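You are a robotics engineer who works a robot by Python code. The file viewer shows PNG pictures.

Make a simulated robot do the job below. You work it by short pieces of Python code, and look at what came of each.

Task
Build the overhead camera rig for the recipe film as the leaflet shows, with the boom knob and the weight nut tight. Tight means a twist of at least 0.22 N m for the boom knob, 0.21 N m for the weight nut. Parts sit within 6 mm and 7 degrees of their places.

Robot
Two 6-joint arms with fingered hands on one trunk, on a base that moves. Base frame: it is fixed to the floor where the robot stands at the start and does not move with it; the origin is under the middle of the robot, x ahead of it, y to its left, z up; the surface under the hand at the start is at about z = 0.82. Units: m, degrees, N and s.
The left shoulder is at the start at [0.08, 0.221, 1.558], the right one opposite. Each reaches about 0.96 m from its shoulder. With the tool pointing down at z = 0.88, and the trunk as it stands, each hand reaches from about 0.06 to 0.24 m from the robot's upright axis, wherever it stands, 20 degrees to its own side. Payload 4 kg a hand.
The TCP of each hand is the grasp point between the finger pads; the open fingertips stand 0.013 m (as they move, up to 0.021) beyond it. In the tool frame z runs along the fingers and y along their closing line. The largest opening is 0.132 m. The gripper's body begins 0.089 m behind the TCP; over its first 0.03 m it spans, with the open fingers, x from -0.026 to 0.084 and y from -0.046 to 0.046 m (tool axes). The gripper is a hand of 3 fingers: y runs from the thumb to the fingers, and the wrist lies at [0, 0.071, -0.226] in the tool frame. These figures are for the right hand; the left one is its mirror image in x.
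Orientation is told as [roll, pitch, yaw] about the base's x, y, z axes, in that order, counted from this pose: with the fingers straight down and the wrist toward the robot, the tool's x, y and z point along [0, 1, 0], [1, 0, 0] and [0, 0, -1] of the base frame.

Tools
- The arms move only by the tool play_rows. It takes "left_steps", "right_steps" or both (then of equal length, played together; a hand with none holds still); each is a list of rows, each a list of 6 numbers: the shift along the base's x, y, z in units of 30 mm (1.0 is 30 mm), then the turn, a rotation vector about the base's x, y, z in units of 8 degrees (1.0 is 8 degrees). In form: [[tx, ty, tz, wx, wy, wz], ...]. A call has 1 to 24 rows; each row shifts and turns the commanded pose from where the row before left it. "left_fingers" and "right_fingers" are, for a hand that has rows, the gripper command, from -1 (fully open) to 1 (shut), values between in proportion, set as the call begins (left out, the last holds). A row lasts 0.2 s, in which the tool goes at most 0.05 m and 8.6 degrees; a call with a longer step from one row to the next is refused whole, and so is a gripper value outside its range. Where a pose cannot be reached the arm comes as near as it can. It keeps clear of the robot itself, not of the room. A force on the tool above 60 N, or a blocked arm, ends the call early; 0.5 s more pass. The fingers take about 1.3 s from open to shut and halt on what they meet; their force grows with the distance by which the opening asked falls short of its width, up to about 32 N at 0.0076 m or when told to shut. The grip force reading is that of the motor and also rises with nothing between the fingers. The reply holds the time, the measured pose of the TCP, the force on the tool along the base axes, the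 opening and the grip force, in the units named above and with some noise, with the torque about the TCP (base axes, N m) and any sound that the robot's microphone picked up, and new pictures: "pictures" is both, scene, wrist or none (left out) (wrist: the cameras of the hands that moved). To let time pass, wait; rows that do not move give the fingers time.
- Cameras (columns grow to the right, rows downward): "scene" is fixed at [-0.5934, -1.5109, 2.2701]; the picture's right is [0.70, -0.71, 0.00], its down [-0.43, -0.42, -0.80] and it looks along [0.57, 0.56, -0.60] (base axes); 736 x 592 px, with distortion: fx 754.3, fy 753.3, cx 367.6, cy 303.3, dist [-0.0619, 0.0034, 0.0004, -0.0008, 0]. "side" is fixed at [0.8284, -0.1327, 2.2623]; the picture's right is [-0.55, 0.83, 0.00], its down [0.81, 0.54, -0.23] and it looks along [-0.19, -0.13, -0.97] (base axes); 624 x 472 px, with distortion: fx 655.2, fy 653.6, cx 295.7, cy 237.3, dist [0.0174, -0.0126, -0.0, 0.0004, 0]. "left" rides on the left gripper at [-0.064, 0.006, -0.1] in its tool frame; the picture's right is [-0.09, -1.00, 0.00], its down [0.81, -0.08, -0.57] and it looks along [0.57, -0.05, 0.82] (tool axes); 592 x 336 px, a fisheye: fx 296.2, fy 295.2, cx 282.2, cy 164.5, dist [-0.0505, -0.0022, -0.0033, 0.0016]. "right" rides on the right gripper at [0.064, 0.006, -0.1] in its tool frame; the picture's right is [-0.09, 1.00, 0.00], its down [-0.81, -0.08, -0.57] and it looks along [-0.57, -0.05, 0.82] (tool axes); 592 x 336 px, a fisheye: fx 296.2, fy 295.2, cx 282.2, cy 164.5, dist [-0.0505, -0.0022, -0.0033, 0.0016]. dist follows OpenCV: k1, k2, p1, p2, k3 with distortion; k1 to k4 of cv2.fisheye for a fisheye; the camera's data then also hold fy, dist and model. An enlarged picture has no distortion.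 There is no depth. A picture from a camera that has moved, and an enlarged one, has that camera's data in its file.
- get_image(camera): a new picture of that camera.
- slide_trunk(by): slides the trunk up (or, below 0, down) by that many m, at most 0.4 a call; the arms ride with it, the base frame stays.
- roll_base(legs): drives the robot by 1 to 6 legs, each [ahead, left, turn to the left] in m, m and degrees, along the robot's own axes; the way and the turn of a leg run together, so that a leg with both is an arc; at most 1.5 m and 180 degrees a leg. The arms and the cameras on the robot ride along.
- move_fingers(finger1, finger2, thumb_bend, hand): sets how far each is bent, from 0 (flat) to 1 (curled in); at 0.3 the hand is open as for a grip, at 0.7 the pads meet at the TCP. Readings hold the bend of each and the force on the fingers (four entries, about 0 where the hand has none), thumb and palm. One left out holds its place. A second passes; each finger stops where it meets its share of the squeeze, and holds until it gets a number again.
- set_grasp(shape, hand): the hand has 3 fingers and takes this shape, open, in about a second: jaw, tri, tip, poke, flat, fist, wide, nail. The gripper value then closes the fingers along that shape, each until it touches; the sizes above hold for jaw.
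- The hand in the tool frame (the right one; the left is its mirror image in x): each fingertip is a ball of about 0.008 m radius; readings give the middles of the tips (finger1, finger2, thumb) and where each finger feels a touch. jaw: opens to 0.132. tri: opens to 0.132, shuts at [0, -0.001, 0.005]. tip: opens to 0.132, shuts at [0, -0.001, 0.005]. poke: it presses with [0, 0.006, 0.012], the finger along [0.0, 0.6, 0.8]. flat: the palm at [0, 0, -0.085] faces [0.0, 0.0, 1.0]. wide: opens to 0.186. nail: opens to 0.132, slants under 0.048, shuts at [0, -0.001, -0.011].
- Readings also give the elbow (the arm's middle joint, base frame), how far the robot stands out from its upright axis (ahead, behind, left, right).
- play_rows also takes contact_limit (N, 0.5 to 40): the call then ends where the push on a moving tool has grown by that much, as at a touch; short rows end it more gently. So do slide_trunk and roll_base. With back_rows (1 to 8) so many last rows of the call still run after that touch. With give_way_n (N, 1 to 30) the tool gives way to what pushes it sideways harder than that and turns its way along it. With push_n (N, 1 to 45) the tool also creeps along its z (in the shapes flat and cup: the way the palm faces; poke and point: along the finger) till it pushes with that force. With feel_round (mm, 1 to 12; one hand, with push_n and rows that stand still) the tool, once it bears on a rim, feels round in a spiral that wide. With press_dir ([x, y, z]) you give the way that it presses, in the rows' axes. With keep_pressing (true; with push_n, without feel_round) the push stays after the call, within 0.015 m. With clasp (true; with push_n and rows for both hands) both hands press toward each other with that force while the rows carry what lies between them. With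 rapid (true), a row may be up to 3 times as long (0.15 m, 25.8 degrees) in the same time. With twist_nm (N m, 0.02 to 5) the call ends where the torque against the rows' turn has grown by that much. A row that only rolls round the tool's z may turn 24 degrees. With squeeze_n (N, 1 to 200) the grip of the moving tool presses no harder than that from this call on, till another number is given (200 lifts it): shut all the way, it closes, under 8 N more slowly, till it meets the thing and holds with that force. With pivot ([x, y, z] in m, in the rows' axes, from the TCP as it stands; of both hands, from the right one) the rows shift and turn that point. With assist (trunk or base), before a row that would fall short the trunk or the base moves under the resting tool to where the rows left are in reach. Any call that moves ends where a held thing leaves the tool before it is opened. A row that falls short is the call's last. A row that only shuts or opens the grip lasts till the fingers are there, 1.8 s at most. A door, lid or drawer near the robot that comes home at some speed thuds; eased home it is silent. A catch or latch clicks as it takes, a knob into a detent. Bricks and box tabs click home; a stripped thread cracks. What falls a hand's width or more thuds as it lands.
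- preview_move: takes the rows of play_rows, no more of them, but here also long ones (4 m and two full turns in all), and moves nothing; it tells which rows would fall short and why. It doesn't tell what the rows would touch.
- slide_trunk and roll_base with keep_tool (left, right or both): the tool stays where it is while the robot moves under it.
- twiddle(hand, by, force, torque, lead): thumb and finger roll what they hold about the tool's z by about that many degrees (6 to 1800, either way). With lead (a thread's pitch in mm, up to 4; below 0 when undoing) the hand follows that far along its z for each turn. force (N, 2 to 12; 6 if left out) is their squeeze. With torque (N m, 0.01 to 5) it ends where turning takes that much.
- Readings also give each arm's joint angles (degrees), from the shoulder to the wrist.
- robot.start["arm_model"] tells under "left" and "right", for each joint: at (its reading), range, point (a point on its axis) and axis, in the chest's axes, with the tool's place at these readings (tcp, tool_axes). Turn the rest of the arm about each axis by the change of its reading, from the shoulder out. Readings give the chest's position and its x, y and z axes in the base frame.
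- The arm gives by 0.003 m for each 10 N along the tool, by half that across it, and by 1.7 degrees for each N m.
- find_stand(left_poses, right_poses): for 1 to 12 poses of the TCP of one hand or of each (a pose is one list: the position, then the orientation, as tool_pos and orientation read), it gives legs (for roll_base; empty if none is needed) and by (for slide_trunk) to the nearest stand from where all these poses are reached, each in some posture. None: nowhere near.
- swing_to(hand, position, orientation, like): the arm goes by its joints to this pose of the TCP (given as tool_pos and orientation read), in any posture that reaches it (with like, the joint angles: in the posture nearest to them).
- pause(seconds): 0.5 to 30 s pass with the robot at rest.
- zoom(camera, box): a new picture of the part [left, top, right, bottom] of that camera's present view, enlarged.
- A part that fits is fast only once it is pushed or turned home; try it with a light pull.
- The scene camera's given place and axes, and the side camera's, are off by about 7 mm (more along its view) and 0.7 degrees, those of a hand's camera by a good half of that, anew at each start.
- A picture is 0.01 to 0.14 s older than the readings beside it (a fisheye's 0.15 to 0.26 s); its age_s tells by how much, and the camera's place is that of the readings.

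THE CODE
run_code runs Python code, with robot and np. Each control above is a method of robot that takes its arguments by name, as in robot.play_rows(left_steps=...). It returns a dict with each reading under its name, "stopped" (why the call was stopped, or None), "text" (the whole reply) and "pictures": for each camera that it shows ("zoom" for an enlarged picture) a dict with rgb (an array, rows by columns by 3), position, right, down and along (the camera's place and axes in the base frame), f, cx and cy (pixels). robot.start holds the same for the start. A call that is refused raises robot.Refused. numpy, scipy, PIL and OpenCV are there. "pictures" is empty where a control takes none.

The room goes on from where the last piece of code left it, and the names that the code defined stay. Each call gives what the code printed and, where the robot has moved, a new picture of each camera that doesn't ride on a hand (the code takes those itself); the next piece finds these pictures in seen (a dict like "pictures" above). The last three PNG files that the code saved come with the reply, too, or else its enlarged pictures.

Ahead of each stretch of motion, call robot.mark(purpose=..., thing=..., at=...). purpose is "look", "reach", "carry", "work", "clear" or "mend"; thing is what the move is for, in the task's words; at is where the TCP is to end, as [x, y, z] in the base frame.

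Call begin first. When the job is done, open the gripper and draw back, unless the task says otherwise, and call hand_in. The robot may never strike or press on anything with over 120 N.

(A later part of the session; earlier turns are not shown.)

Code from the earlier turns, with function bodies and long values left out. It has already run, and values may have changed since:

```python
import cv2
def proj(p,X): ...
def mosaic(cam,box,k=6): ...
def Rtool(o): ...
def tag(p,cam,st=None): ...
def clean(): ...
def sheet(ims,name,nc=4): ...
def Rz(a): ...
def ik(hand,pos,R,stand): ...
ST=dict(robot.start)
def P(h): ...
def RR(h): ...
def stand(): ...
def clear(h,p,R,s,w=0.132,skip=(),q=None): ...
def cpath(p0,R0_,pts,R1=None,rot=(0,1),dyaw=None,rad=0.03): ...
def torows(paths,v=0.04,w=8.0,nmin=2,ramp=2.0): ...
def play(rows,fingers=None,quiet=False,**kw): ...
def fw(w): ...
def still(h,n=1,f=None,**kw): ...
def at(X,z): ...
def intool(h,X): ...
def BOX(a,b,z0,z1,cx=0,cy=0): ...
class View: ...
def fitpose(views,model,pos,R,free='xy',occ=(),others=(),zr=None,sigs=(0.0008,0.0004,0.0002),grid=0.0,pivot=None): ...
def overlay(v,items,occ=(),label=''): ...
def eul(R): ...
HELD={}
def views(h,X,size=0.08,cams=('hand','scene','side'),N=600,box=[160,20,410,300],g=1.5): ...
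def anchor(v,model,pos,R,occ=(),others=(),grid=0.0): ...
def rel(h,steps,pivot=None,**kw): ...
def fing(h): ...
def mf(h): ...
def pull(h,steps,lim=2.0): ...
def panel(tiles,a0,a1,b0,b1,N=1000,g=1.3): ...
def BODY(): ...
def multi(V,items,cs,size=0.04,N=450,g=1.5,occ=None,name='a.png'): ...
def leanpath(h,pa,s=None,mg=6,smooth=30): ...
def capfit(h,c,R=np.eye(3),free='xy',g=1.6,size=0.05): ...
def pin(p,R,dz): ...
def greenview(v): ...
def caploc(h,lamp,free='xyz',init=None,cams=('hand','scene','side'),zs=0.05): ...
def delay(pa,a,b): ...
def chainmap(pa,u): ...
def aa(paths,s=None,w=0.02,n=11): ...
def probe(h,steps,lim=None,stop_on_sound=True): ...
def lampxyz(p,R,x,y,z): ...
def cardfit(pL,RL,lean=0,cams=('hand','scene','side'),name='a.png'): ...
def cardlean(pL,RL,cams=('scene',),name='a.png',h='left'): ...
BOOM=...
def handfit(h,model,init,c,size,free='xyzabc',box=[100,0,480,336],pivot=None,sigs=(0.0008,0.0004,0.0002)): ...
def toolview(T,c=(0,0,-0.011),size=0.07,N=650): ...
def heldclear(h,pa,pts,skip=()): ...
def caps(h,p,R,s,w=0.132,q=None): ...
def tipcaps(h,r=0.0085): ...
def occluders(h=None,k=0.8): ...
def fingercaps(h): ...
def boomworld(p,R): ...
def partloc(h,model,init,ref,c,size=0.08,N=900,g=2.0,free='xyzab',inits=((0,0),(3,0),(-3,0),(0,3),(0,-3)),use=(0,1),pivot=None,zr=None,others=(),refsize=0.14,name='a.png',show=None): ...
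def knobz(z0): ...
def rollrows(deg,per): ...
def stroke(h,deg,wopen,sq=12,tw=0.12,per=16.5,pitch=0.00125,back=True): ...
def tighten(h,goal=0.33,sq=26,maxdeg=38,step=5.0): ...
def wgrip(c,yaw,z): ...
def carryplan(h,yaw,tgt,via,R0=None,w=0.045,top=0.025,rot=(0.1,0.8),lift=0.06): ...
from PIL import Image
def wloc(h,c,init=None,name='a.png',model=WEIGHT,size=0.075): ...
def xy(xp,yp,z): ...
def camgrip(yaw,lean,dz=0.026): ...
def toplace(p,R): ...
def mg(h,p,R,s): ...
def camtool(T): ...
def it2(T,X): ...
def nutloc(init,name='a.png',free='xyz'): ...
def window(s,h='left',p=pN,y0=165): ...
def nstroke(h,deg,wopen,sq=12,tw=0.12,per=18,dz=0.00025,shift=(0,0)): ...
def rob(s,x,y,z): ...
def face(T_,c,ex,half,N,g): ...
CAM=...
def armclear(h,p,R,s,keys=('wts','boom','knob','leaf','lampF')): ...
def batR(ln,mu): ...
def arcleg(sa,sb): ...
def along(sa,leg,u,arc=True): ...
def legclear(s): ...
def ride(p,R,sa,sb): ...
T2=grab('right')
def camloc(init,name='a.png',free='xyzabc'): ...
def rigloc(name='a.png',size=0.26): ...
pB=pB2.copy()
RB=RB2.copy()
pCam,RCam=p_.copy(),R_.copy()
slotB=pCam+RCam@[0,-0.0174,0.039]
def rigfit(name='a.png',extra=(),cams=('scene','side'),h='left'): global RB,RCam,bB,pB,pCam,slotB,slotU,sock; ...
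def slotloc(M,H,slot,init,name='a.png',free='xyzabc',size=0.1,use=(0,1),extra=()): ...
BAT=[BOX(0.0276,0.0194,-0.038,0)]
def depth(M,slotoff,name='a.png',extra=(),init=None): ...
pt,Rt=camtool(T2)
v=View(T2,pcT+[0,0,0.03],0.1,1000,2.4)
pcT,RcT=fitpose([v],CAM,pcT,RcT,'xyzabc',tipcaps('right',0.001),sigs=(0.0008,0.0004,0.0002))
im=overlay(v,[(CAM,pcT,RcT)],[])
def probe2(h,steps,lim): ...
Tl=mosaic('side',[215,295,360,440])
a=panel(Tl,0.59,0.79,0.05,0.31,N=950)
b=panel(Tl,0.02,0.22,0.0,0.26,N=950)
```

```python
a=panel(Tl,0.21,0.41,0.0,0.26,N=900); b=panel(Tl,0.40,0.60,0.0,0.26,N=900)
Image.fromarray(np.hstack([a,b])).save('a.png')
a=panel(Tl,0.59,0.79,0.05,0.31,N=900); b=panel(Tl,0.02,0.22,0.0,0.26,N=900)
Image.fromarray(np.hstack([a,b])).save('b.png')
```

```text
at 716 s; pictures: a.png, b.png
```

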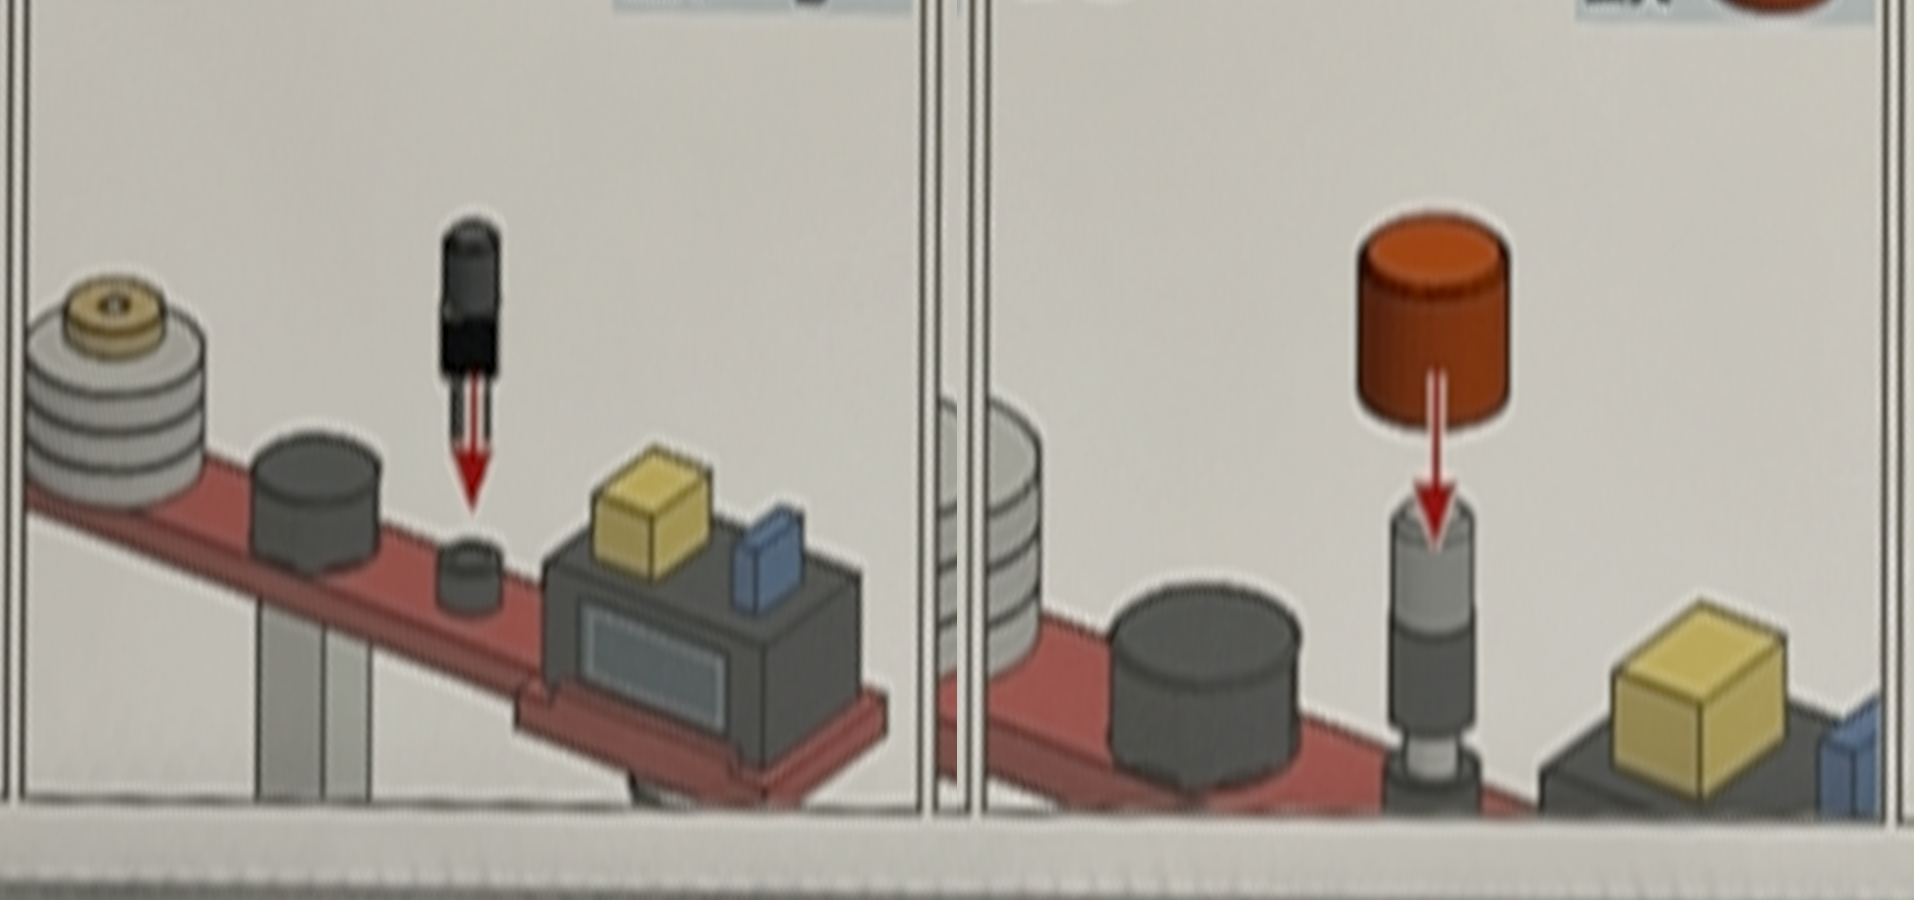

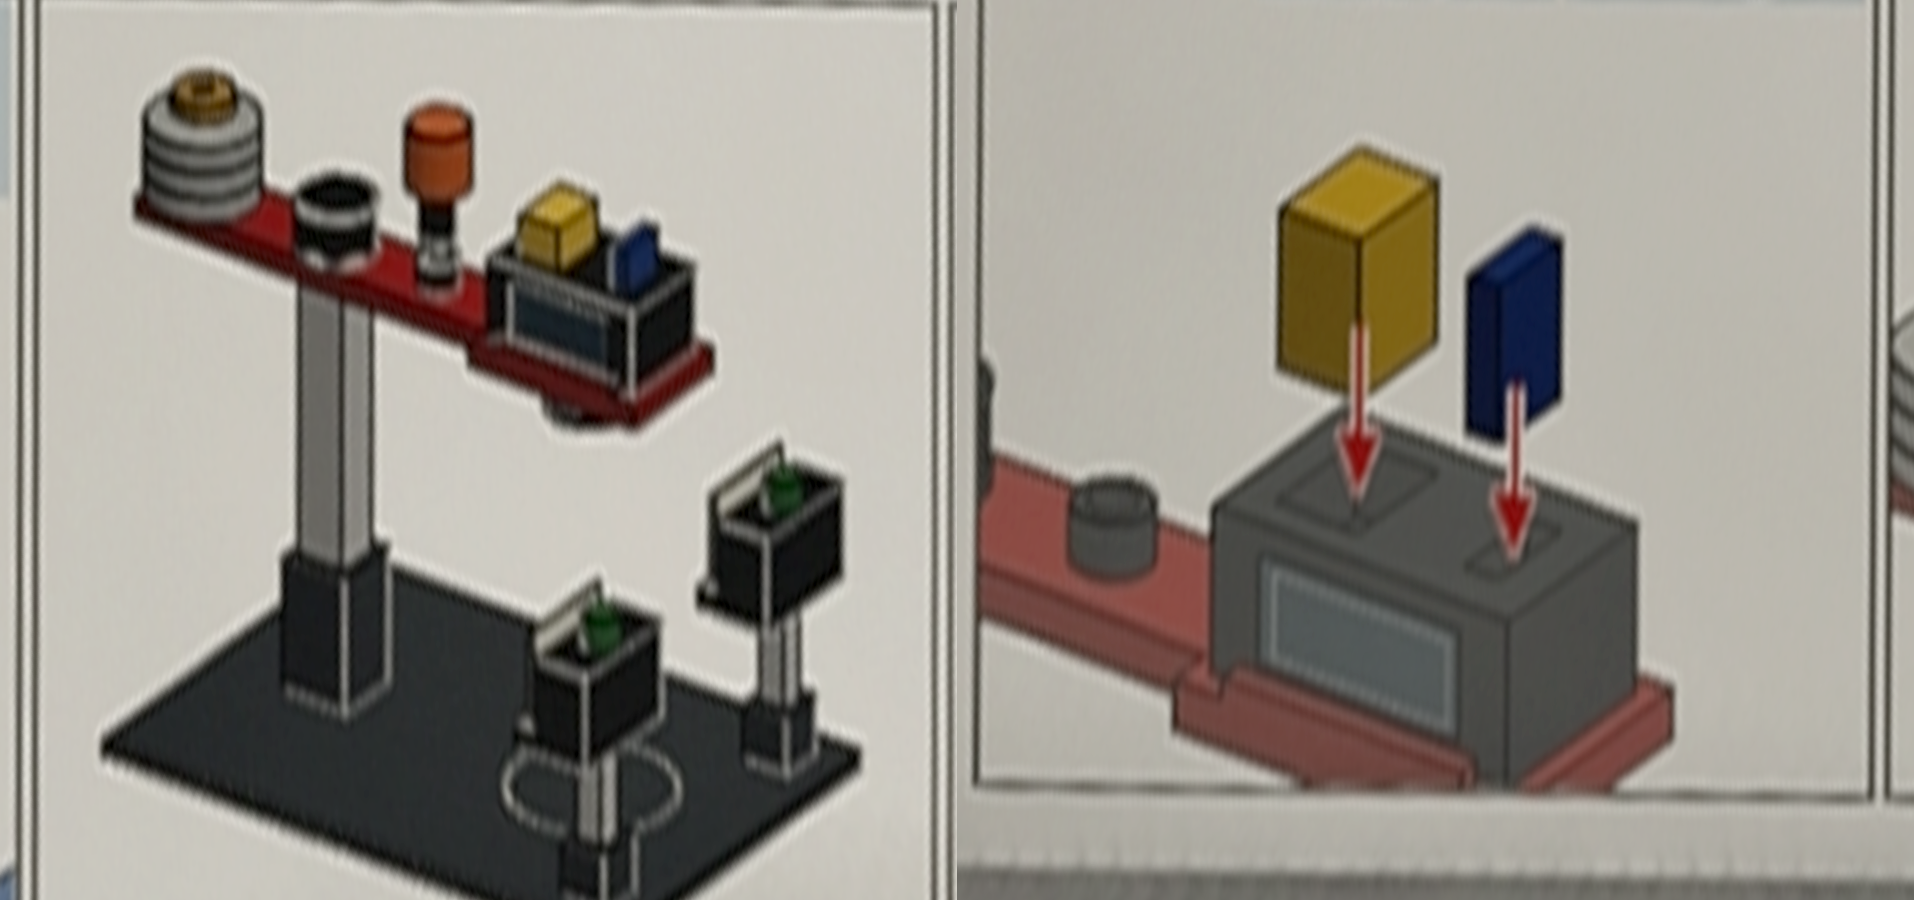

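```python
r=still('left',1,f=1,squeeze_n=32,quiet=True); print(ST['left_grip_force'],mf('left'))
probe2('left',[-2,-2,-2,-2],21)
p_,R_,W=depth([BOX(0.0276,0.0194,-0.016,0)],-0.0174)
```

```text
32.3 [-0.68 -1.75 14.73]
dz -2 z 1.0987 F [-0.38 -1.72 18.2 ] T [-0.01, -0.11, 0.03] g 32.4 touch z [0.0049, 0.0042, 0.005]  []
dz -2 z 1.0985 F [-0.73 -0.46 22.13] T [0.13, -0.13, -0.01] g 31.5 touch z [0.0063, 0.0042, 0.0043]  []
anchor [-0.7  -4.03  0.  ]
camera moved [ 0.53  0.   -3.65] part top over the camera [ 0.32 -0.18 23.53] in tool [-1.4   0.47 -4.01]
at 718 s; pictures: scene, side, a.png
```

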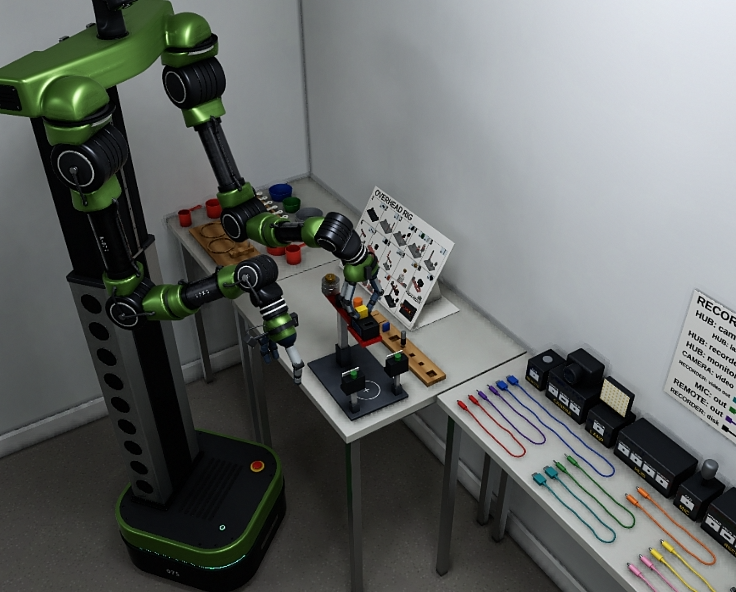

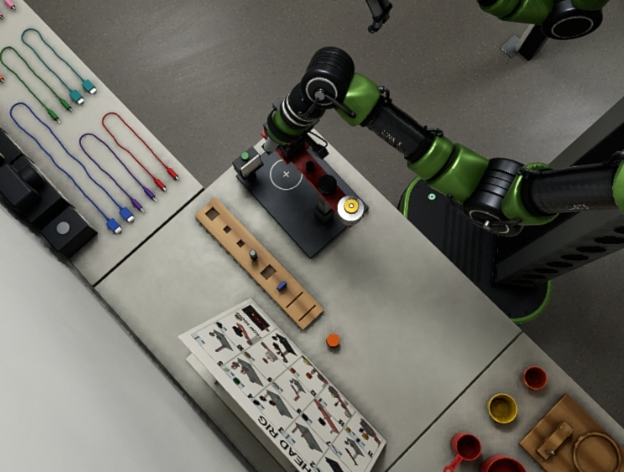

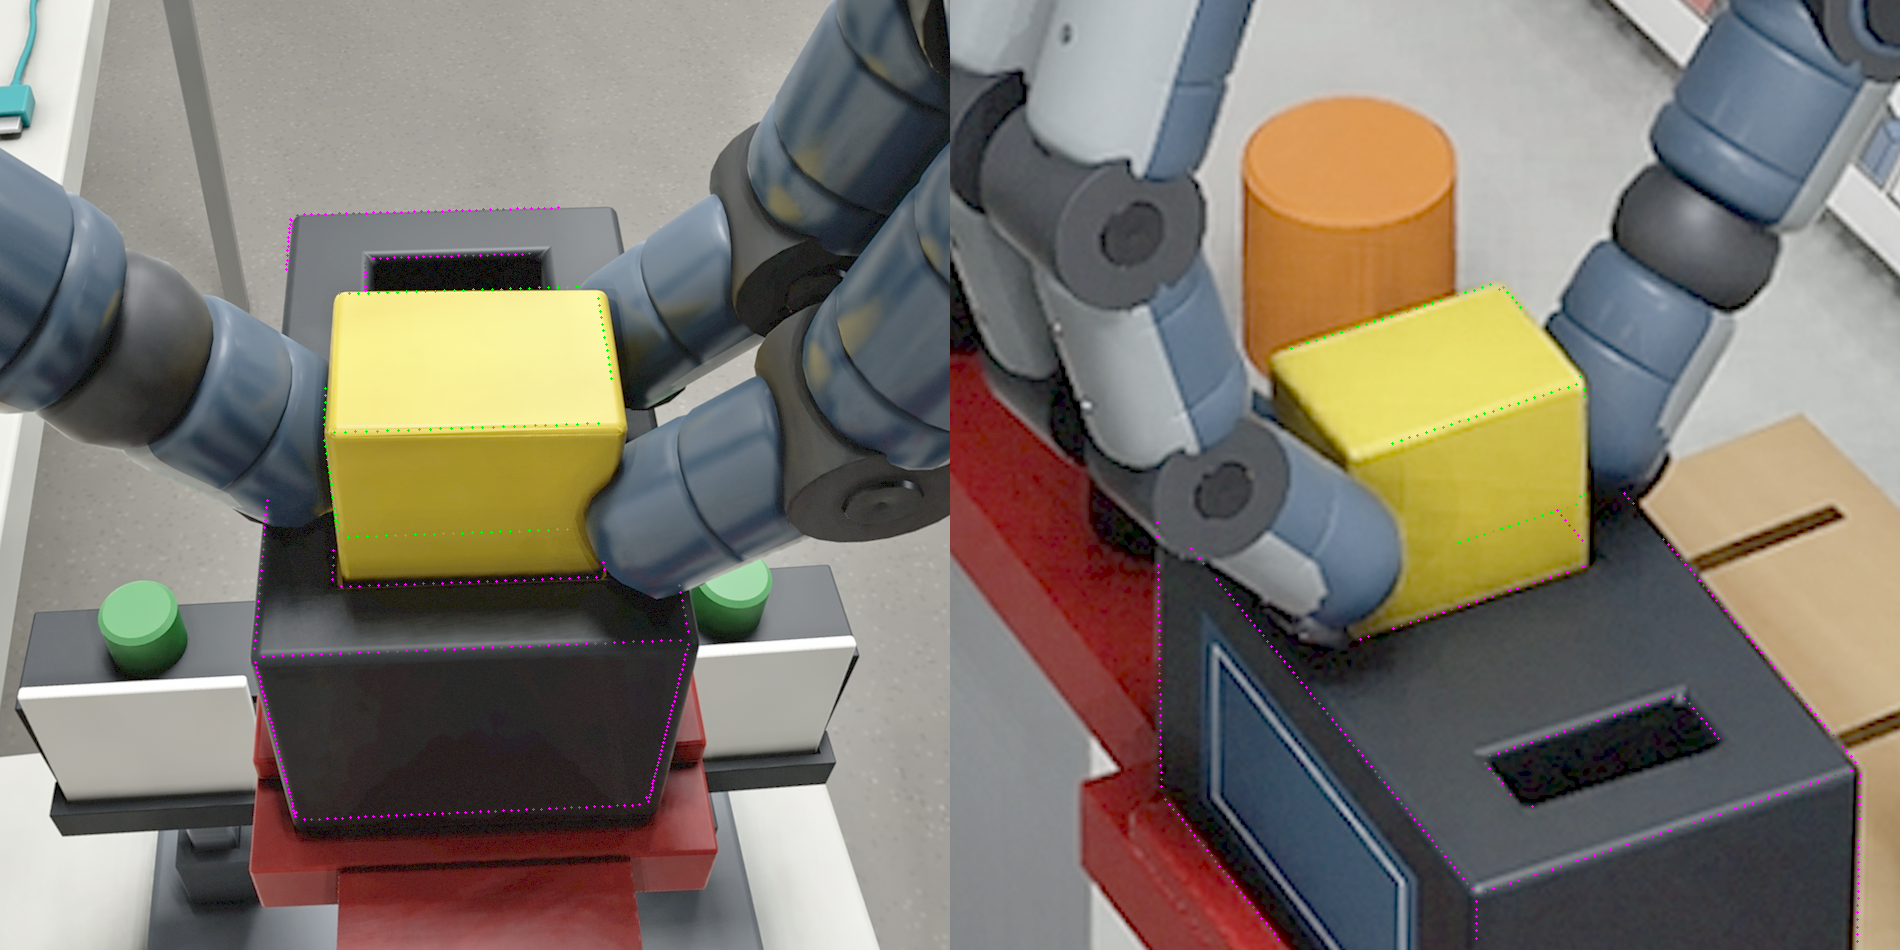

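```python
robot.mark(purpose='mend',thing='battery',at=(P('left')+[0,0,0.009]).tolist())
r=rel('left',[((0,0,15),None,3),((0,0,0),None,2)],quiet=True); print(ST['left_tool_pos'],mf('left'),ST['left_ft_torque'])
r=still('left',3,f=fw(0.035),quiet=True); print(ST['left_grip_width'],mf('left'))
p_,R_,W=depth([BOX(0.0276,0.0194,-0.016,0)],-0.0174)
Rv=Rtool([0,0,eul(RCam)[2]]); tV=p_-[0,0,0.0045]-Rv@np.array([0,0.0006,0.0045]); print(tV,P('left'),ik('left',tV,Rv,stand())[1:],clear('left',tV,Rv,stand(),0.035))
```

```text
[0.4521, -0.4089, 1.1015] [-0.33  0.04 -2.21] [0.06, -0.01, 0.03]
0.0355 [ 0.02  0.11 -0.85]
anchor [0.7  0.55 0.  ]
camera moved [-0.32  0.   -0.79] part top over the camera [ 0.48 -0.06 23.08] in tool [-0.49  2.34 -1.62]
[ 0.45099949 -0.40863183  1.10464272] [ 0.4523 -0.4098  1.1029] (np.float64(19.295971703350517), np.float64(0.561536896095587)) (0.009, 'tip', 'cam')
at 721 s; pictures: scene, side, a.png
```

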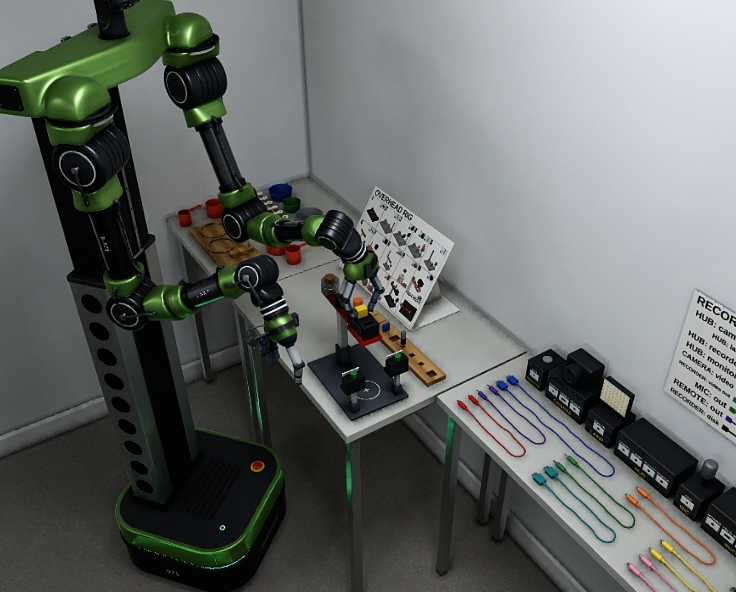

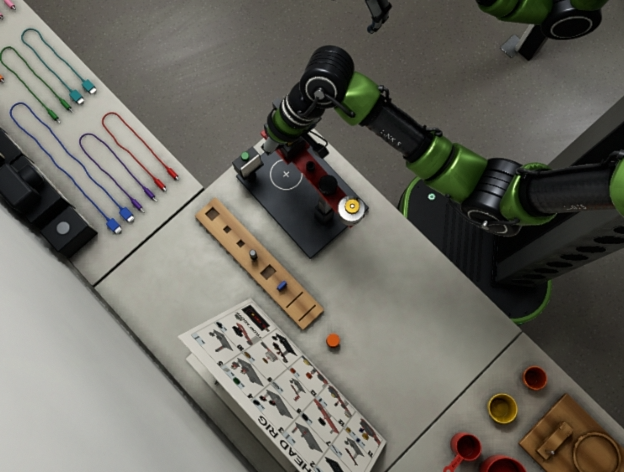

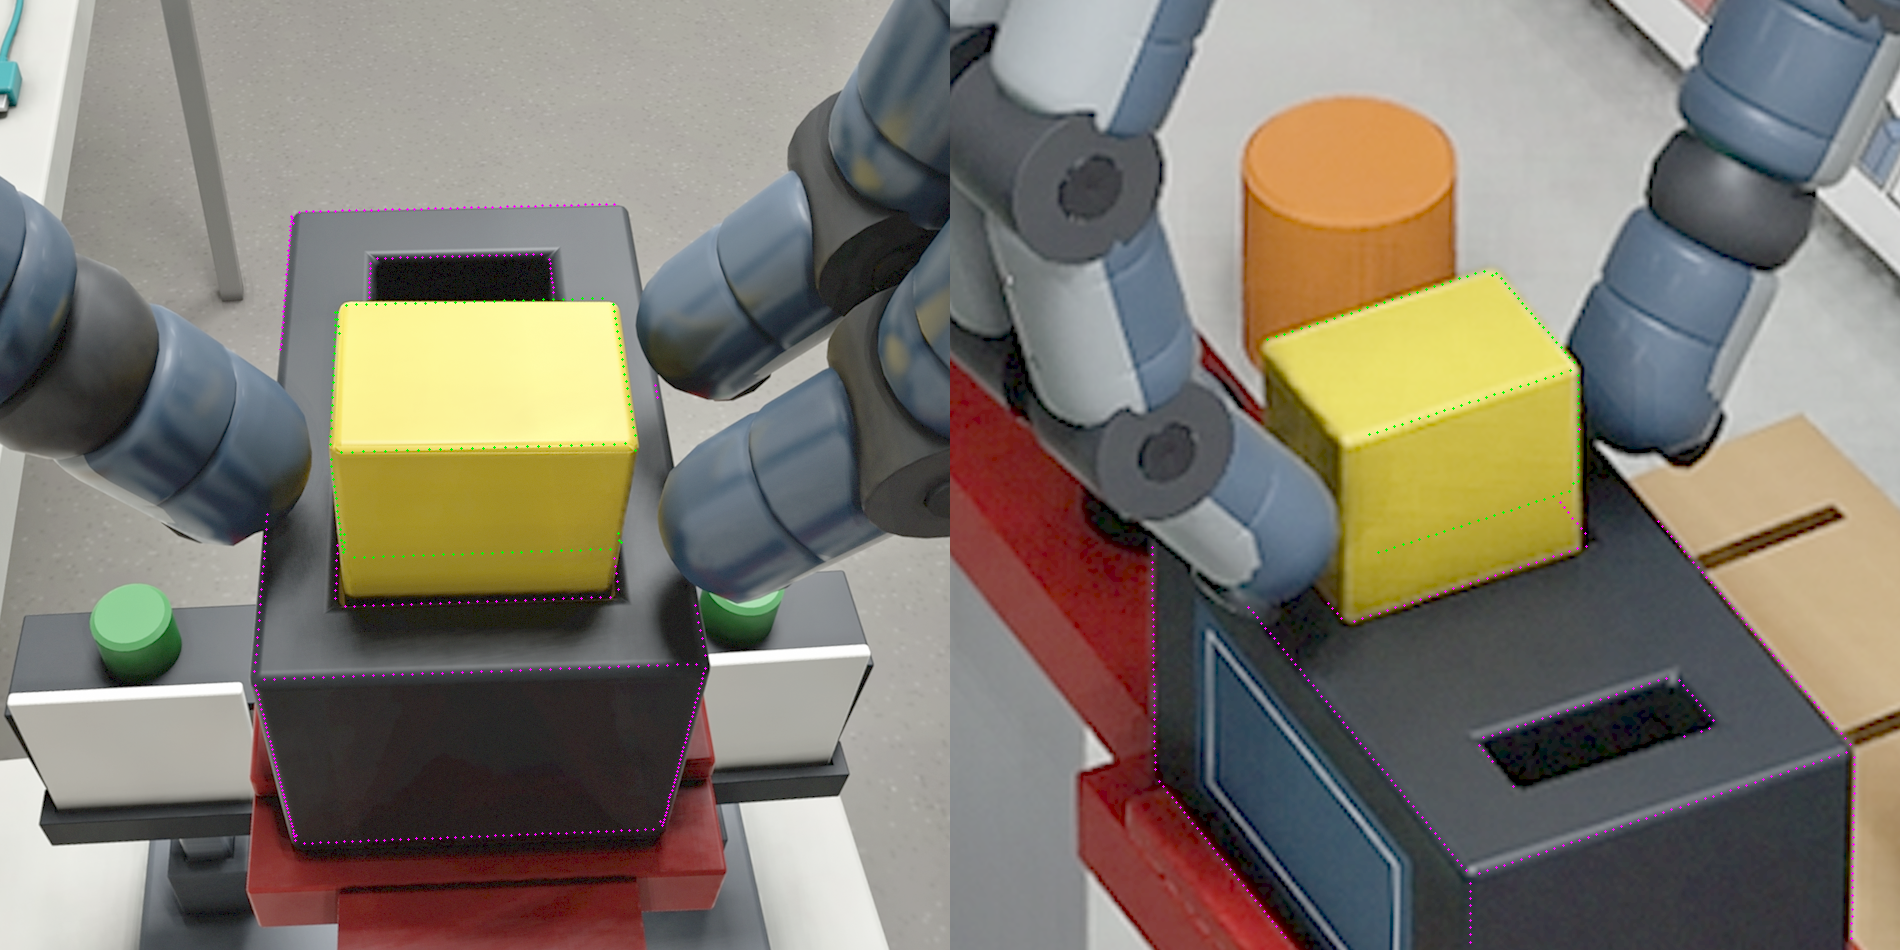

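```python
tV=p_-[0,0,0.0033]-Rv@np.array([0,0.0006,0.0045])
pa=cpath(P('left'),RR('left'),[tV],Rv); rows=torows({'left':pa},0.02,7)
r=play({'left':np.vstack([rows['left'],np.zeros((1,6))])},quiet=True)
r=still('left',1,f=1,squeeze_n=26); fing('left')
robot.mark(purpose='work',thing='battery',at=(P('left')-[0,0,0.006]).tolist())
probe2('left',[-4,-3,-2.5,-2.5,-2.5,-2.5],15)
p_,R_,W=depth([BOX(0.0276,0.0194,-0.016,0)],-0.0174,init=at(p_,P('left')[2]-0.001))
```

```text
t 725.0 stopped None
 left [0.451, -0.4081, 1.1043] [-0.1, -0.1, 163.8] F[-0.8, 0.8, -0.5] T[0.02, 0.03, -0.03] w 0.0253 g 25.7
 left_mean force: [-0.35, 0.23, -0.06] | left_touch: [[-0.0069, 0.014, 0.0048], [0.0108, 0.0137, 0.0046], [0.0009, -0.0132, 0.0025]] | right_mean force: [0.03, 0.12, 0.06] | left joints allow a turn about the tool's z of: [60.0, -30.0]
  tips [[-0.0121, 0.0182, 0.0054], [0.0122, 0.0188, 0.005], [0.0005, -0.0201, 0.0035]] forces [9.7, 12.2, 0.0, 0.0, 22.6, 0.0] bend [0.64, 0.63, 0.62]
dz -4 z 1.1026 F [-0.27  0.1   1.96] T [0.02, 0.06, -0.04] g 26.3 touch z [0.0057, 0.0051, 0.0038]  []
dz -3 z 1.1007 F [-0.69 -0.33  6.29] T [-0.02, 0.08, -0.04] g 25.9 touch z [0.0045, 0.0039, 0.0023]  []
dz -2.5 z 1.0986 F [-0.39 -0.05  7.72] T [-0.02, 0.06, -0.07] g 26.0 touch z [0.0038, 0.0044, 0.0018]  ['heard: snap']
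anchor [-2.83 -4.48  0.  ]
camera moved [ 2.02  0.   -4.47] part top over the camera [ 0.86  0.09 21.11] in tool [-0.34 -1.53 -0.4 ]
at 727 s; pictures: scene, side, a.png
```

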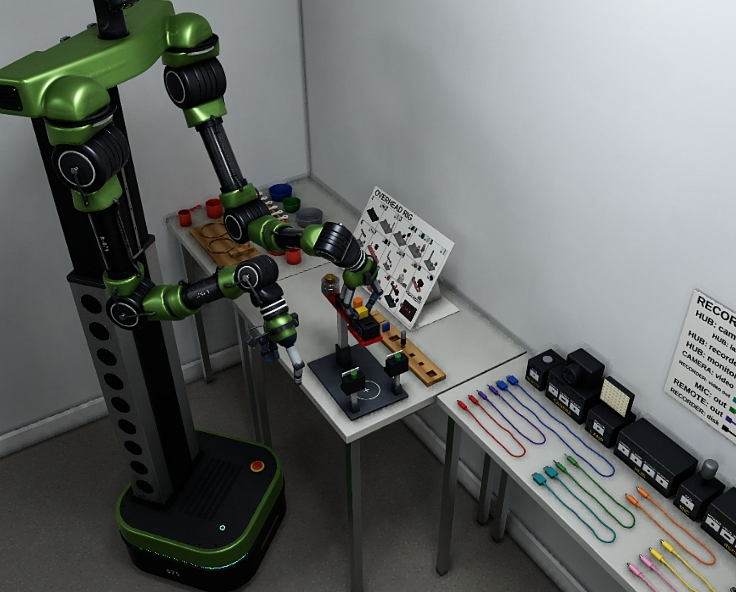

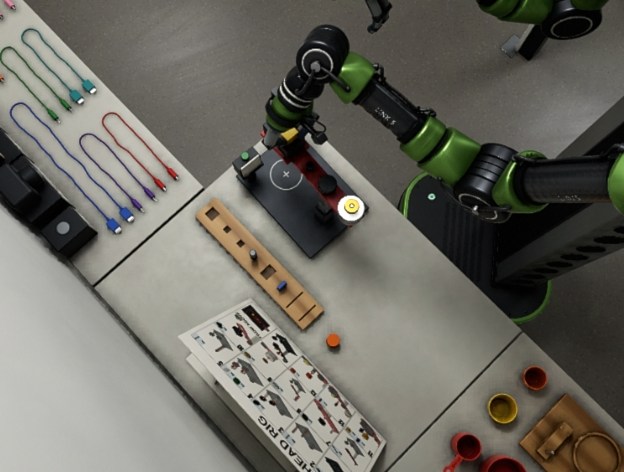

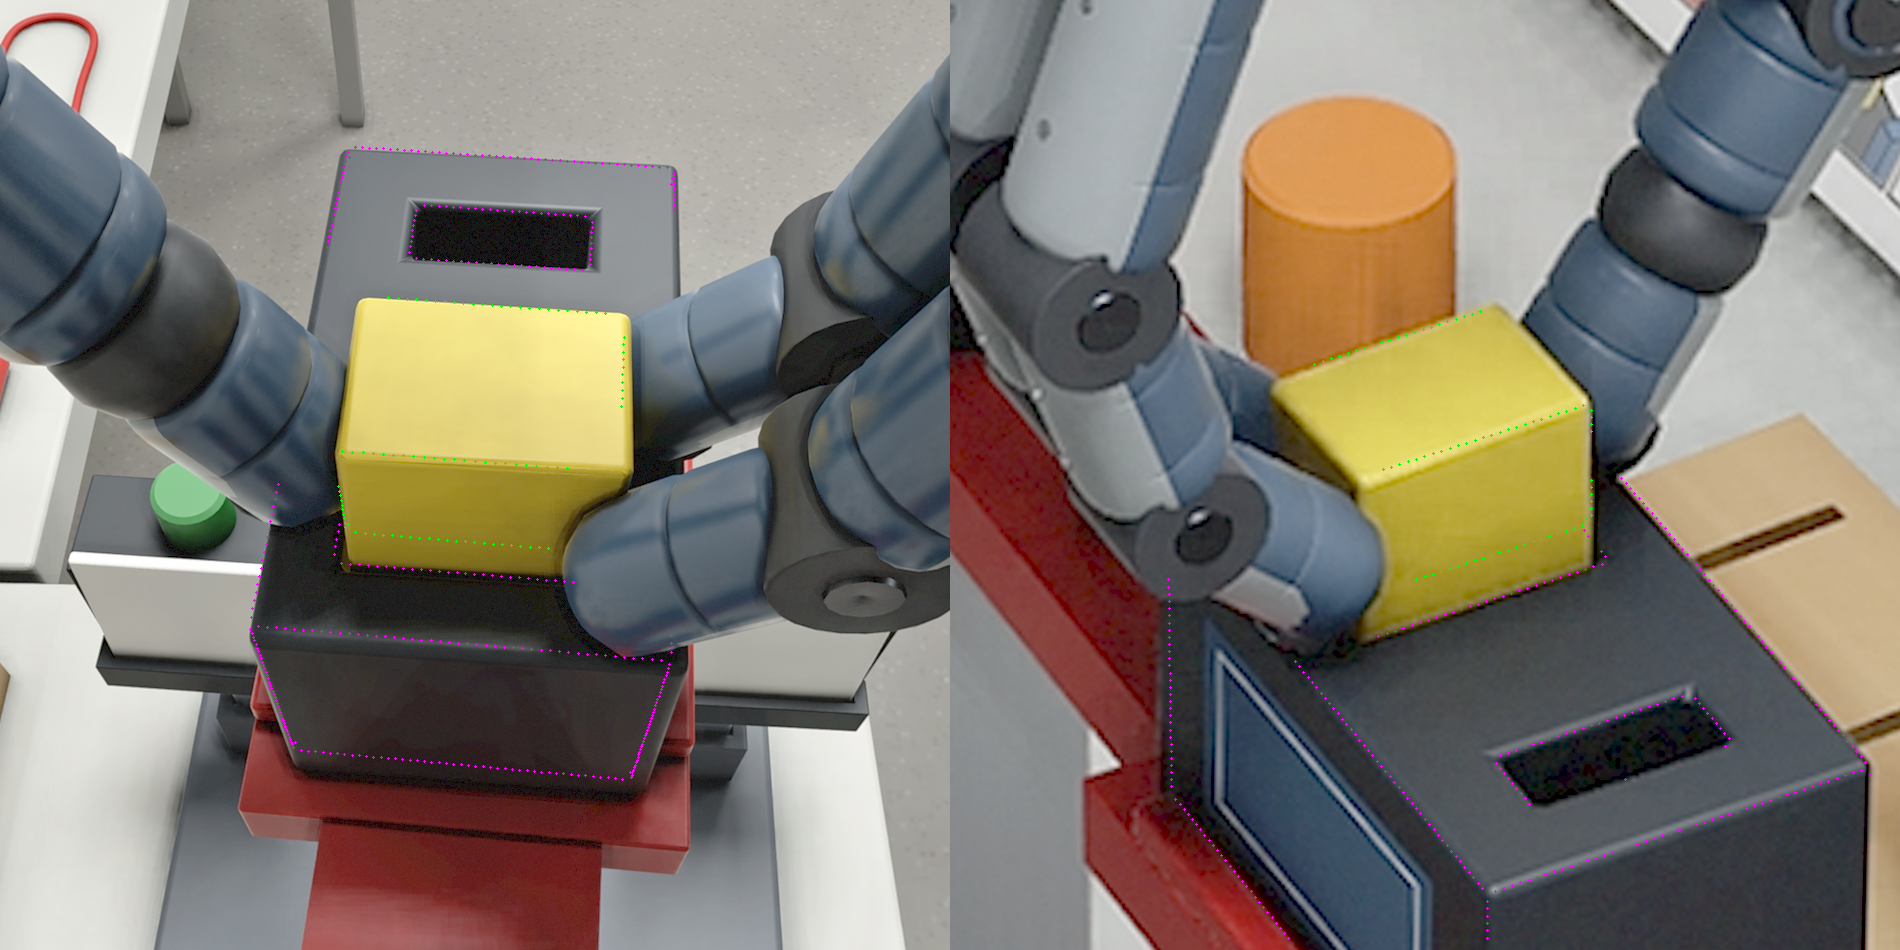

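```python
probe2('left',[-2.5],15)
r=rel('left',[((0,0,11),None,3),((0,0,0),None,2)],quiet=True); print(ST['left_tool_pos'],mf('left'))
pull('left',[1.0,1.0,1.0],lim=1.3)
p_,R_,W=depth([BOX(0.0276,0.0194,-0.016,0)],-0.0174,init=at(p_,P('left')[2]-0.0))
```

```text
dz -2.5 z 1.0968 F [-0.18  0.04  9.21] T [-0.11, 0.1, -0.08] g 25.8 touch z [0.0035, 0.004, 0.0025]  []
[0.4509, -0.4087, 1.1023] [ 0.1  -0.22 -0.42]
dz 1.0 z 1.1042 F [ 0.21 -0.33  0.04] g 25.8 
dz 1.0 z 1.1064 F [ 0.3  -0.35 -0.68] g 26.0 
dz 1.0 z 1.1067 F [-0.14 -0.76 -3.26] g 25.7 
anchor [-1.35 -0.44  0.  ]
camera moved [-0.53  0.    4.19] part top over the camera [ 0.93  0.48 21.9 ] in tool [ 0.97  0.31 -1.75]
at 732 s; pictures: scene, side, a.png
```

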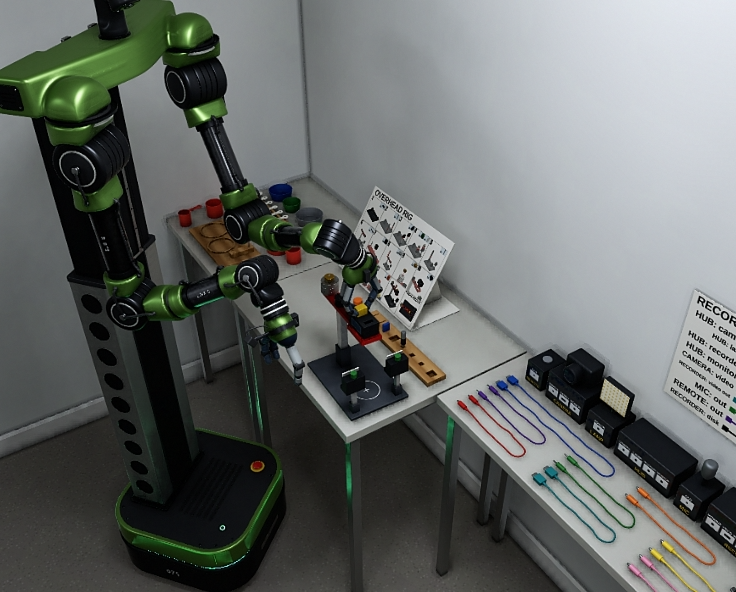

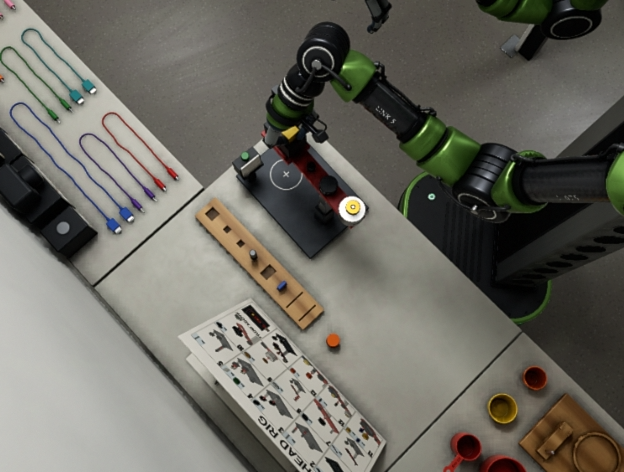

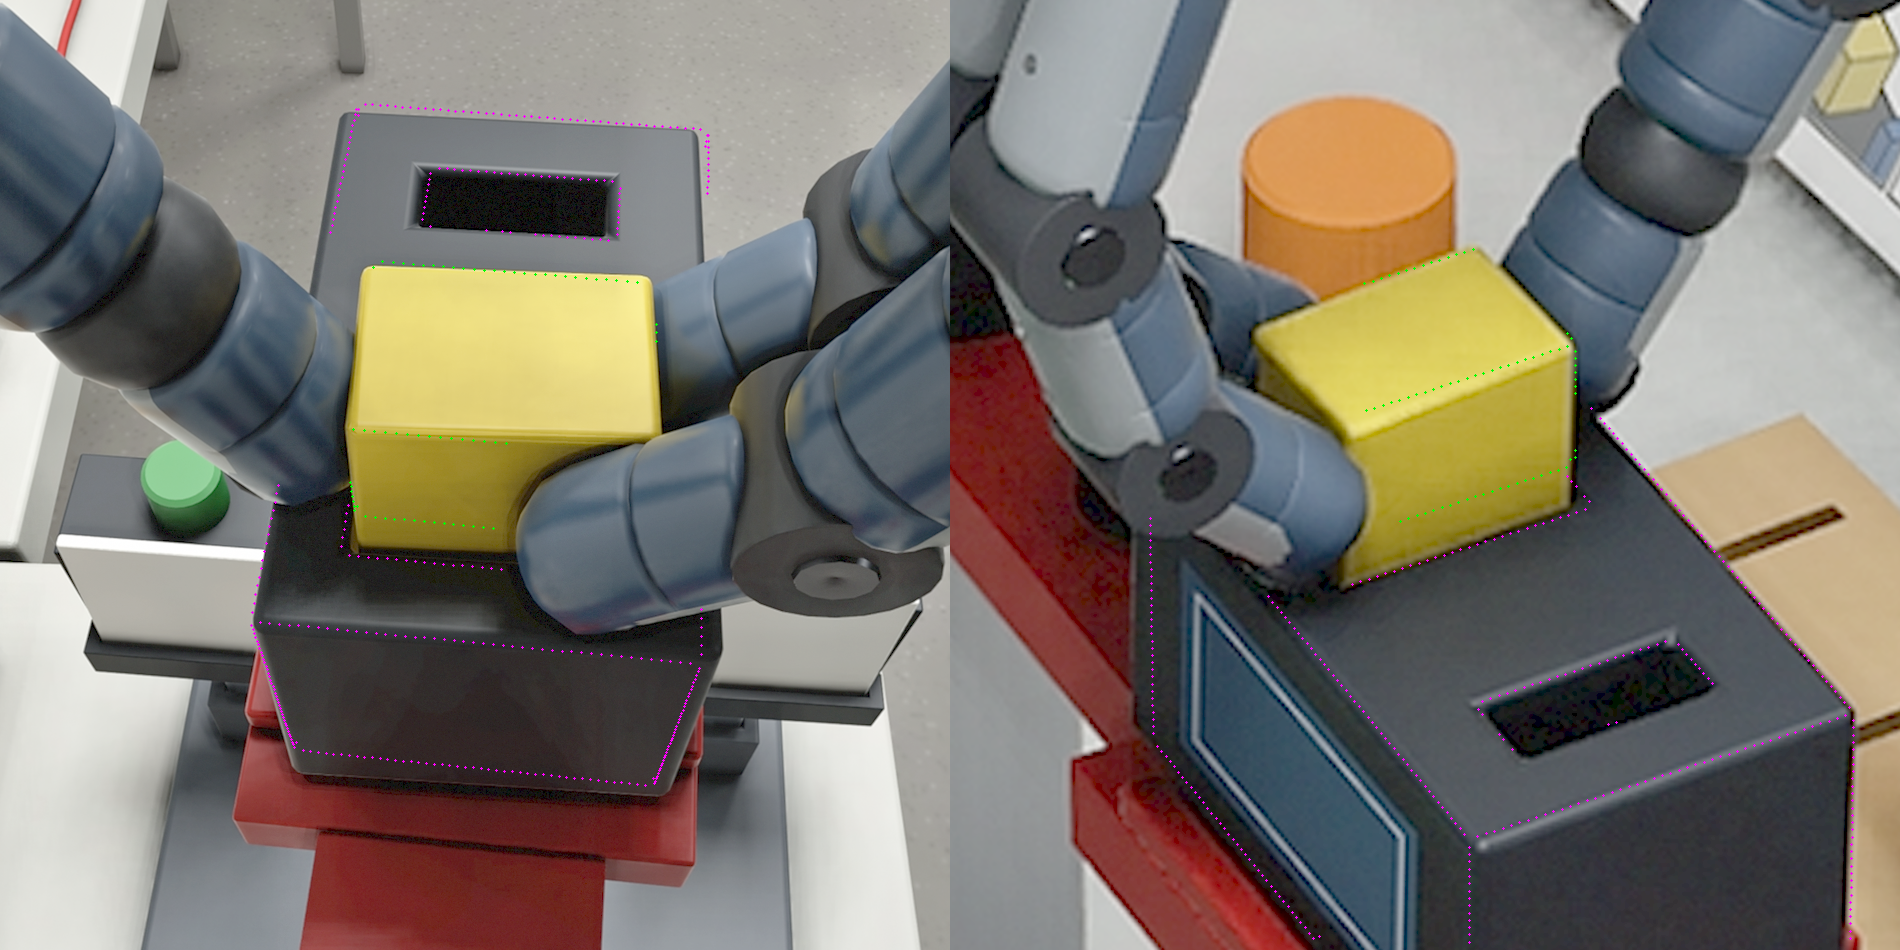

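```python
oc=tipcaps('left',0.011); W=views('left',pCam+[0,0,0.025],0.13,('hand','scene'),1000,box=[80,0,500,336],g=2.2)
Wb=views('left',pB+RB@[0.075,0,0.02],0.22,('scene','side'),1000,g=2.0)
pb_,Rb_=fitpose(Wb,BOOM,pB,RB,'xyzabc',occluders(),[(CAM,pCam+[0,0,0.003],RCam)],sigs=(0.001,0.0006,0.0003,0.0002)); print('boom',pb_,eul(Rb_))
pc_,Rc_=fitpose(W[1:],CAM,pCam+[0,0,0.003],Rz(2)@RCam,'xyzc',oc,[(BAT,p_,RCam)],sigs=(0.001,0.0005,0.0002)); print('cam',pc_,eul(Rc_),np.round(Rb_.T@(pc_-pb_)*1000,1))
anchor(W[0],CAM,pc_,Rc_,oc,[(BAT,p_,RCam)],grid=0.003)
pc_,Rc_=fitpose(W,CAM,pc_,Rc_,'xyzabc',oc,[(BAT,p_,RCam)],sigs=(0.0005,0.0002)); print('cam',pc_,eul(Rc_),np.round(Rb_.T@(pc_-pb_)*1000,1))
sheet([overlay(v,[(CAM,pc_,Rc_),(BOOM,pb_,Rb_)],oc) for v in W],'a.png',2)
```

```text
boom [ 0.48181066 -0.29889543  1.03147416] [-5.000e-01 -1.000e-01 -1.061e+02]
cam [ 0.41670079 -0.45481922  1.07999687] [-1.000e-01  1.000e-01  1.643e+02] [168.  -19.8  48. ]
anchor [3.96 2.45 0.  ]
cam [ 0.41703535 -0.45444096  1.0798597 ] [ -0.6   0.4 164.6] [167.5 -19.6  47.9]
at 732 s; pictures: a.png
```

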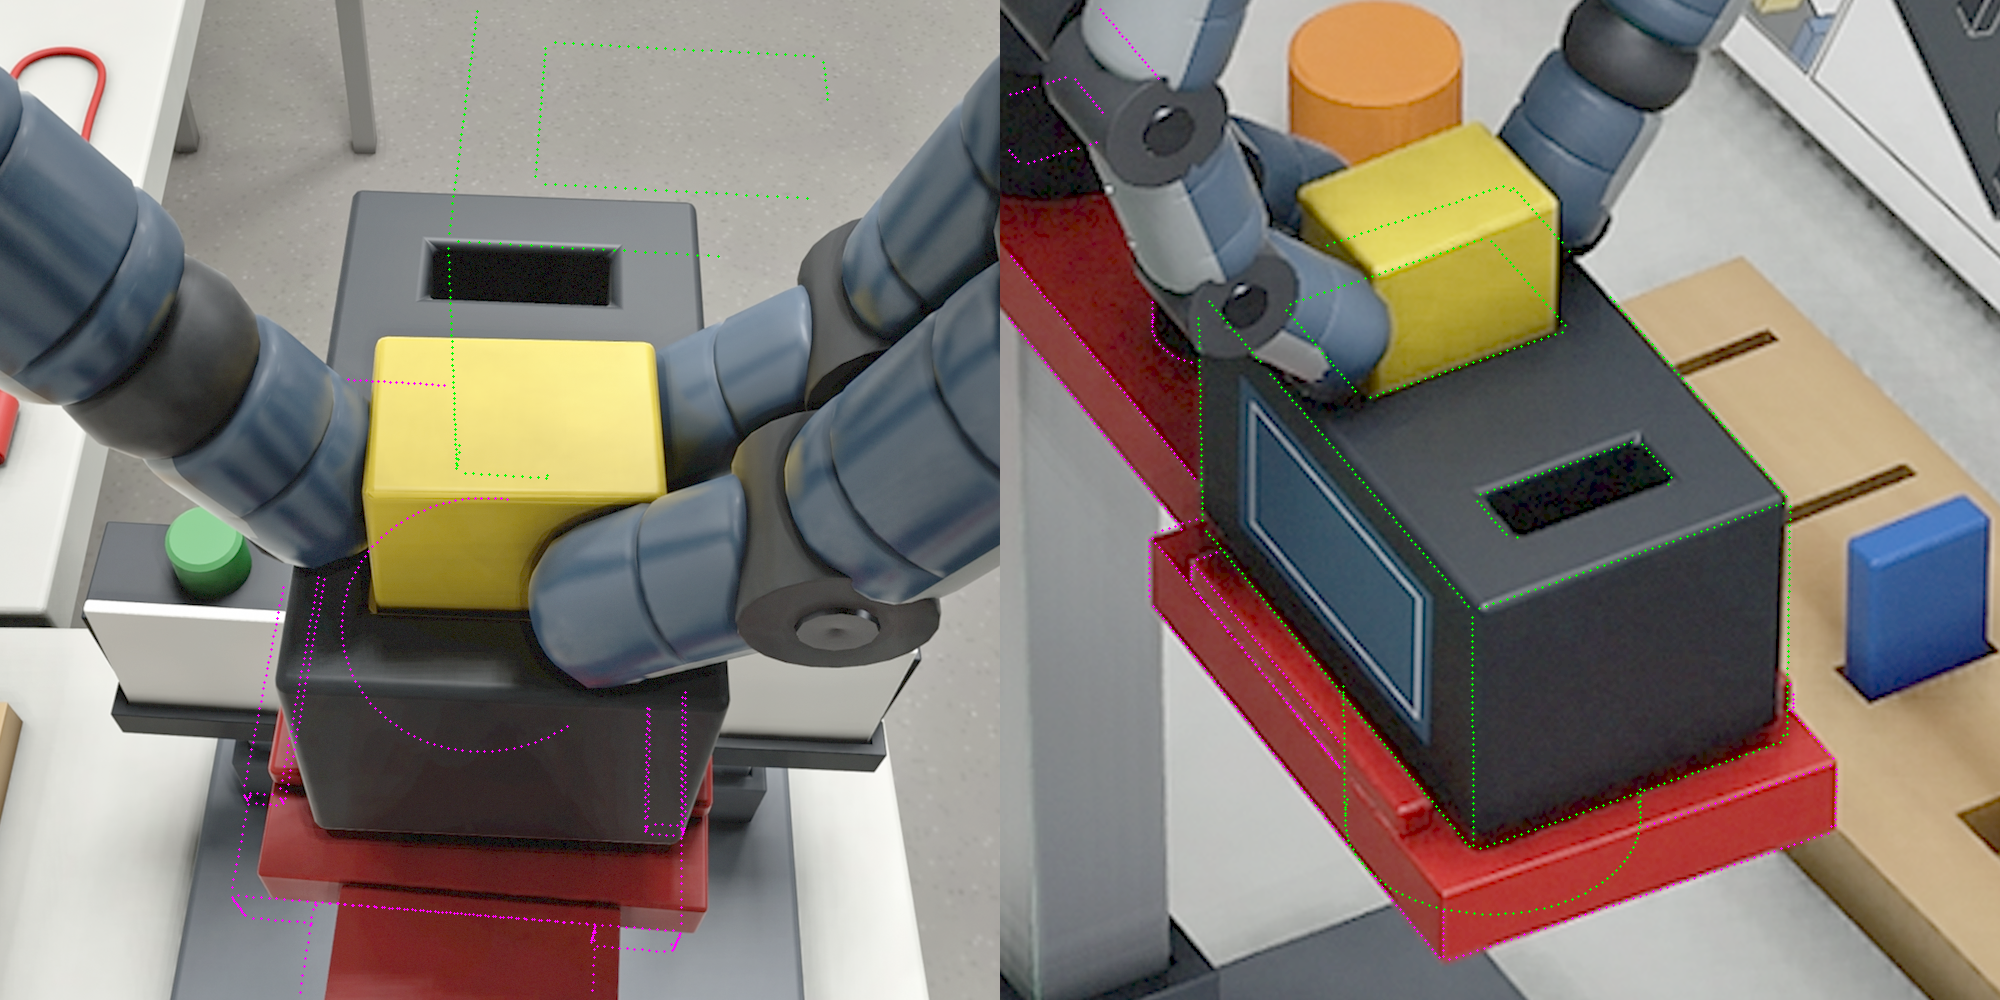

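```python
r=rel('left',[((0,0,-3.8),(0,0,-1.0),3),((0,0,0),None,2)],quiet=True); print(ST['left_tool_pos'],mf('left'),ST['left_ft_torque'])
if mf('left')[2]<-1.2: r=rel('left',[((0,0,-1),None,1),((0,0,0),None,2)],quiet=True); print(ST['left_tool_pos'],mf('left'))
robot.mark(purpose='clear',thing='battery',at=(P('left')+[0,0,0.04]).tolist())
r=still('left',3,f=fw(0.036),quiet=True); print(ST['left_grip_width'],mf('left'))
p_,R_,W=depth([BOX(0.0276,0.0194,-0.016,0)],-0.0174,init=at(slotB,1.1025))
```

```text
[0.4523, -0.406, 1.1026] [-0.06 -0.25 -2.07] [-0.02, 0.03, -0.06]
[0.4518, -0.4061, 1.1027] [ 0.68  0.08 -2.03]
0.0372 [ 0.32  0.45 -0.44]
anchor [-2.75 -1.58  0.  ]
camera moved [ 1.57  0.   -3.41] part top over the camera [ 0.79  0.15 20.23] in tool [ 2.37 -1.11  3.92]
at 737 s; pictures: scene, side, a.png
```

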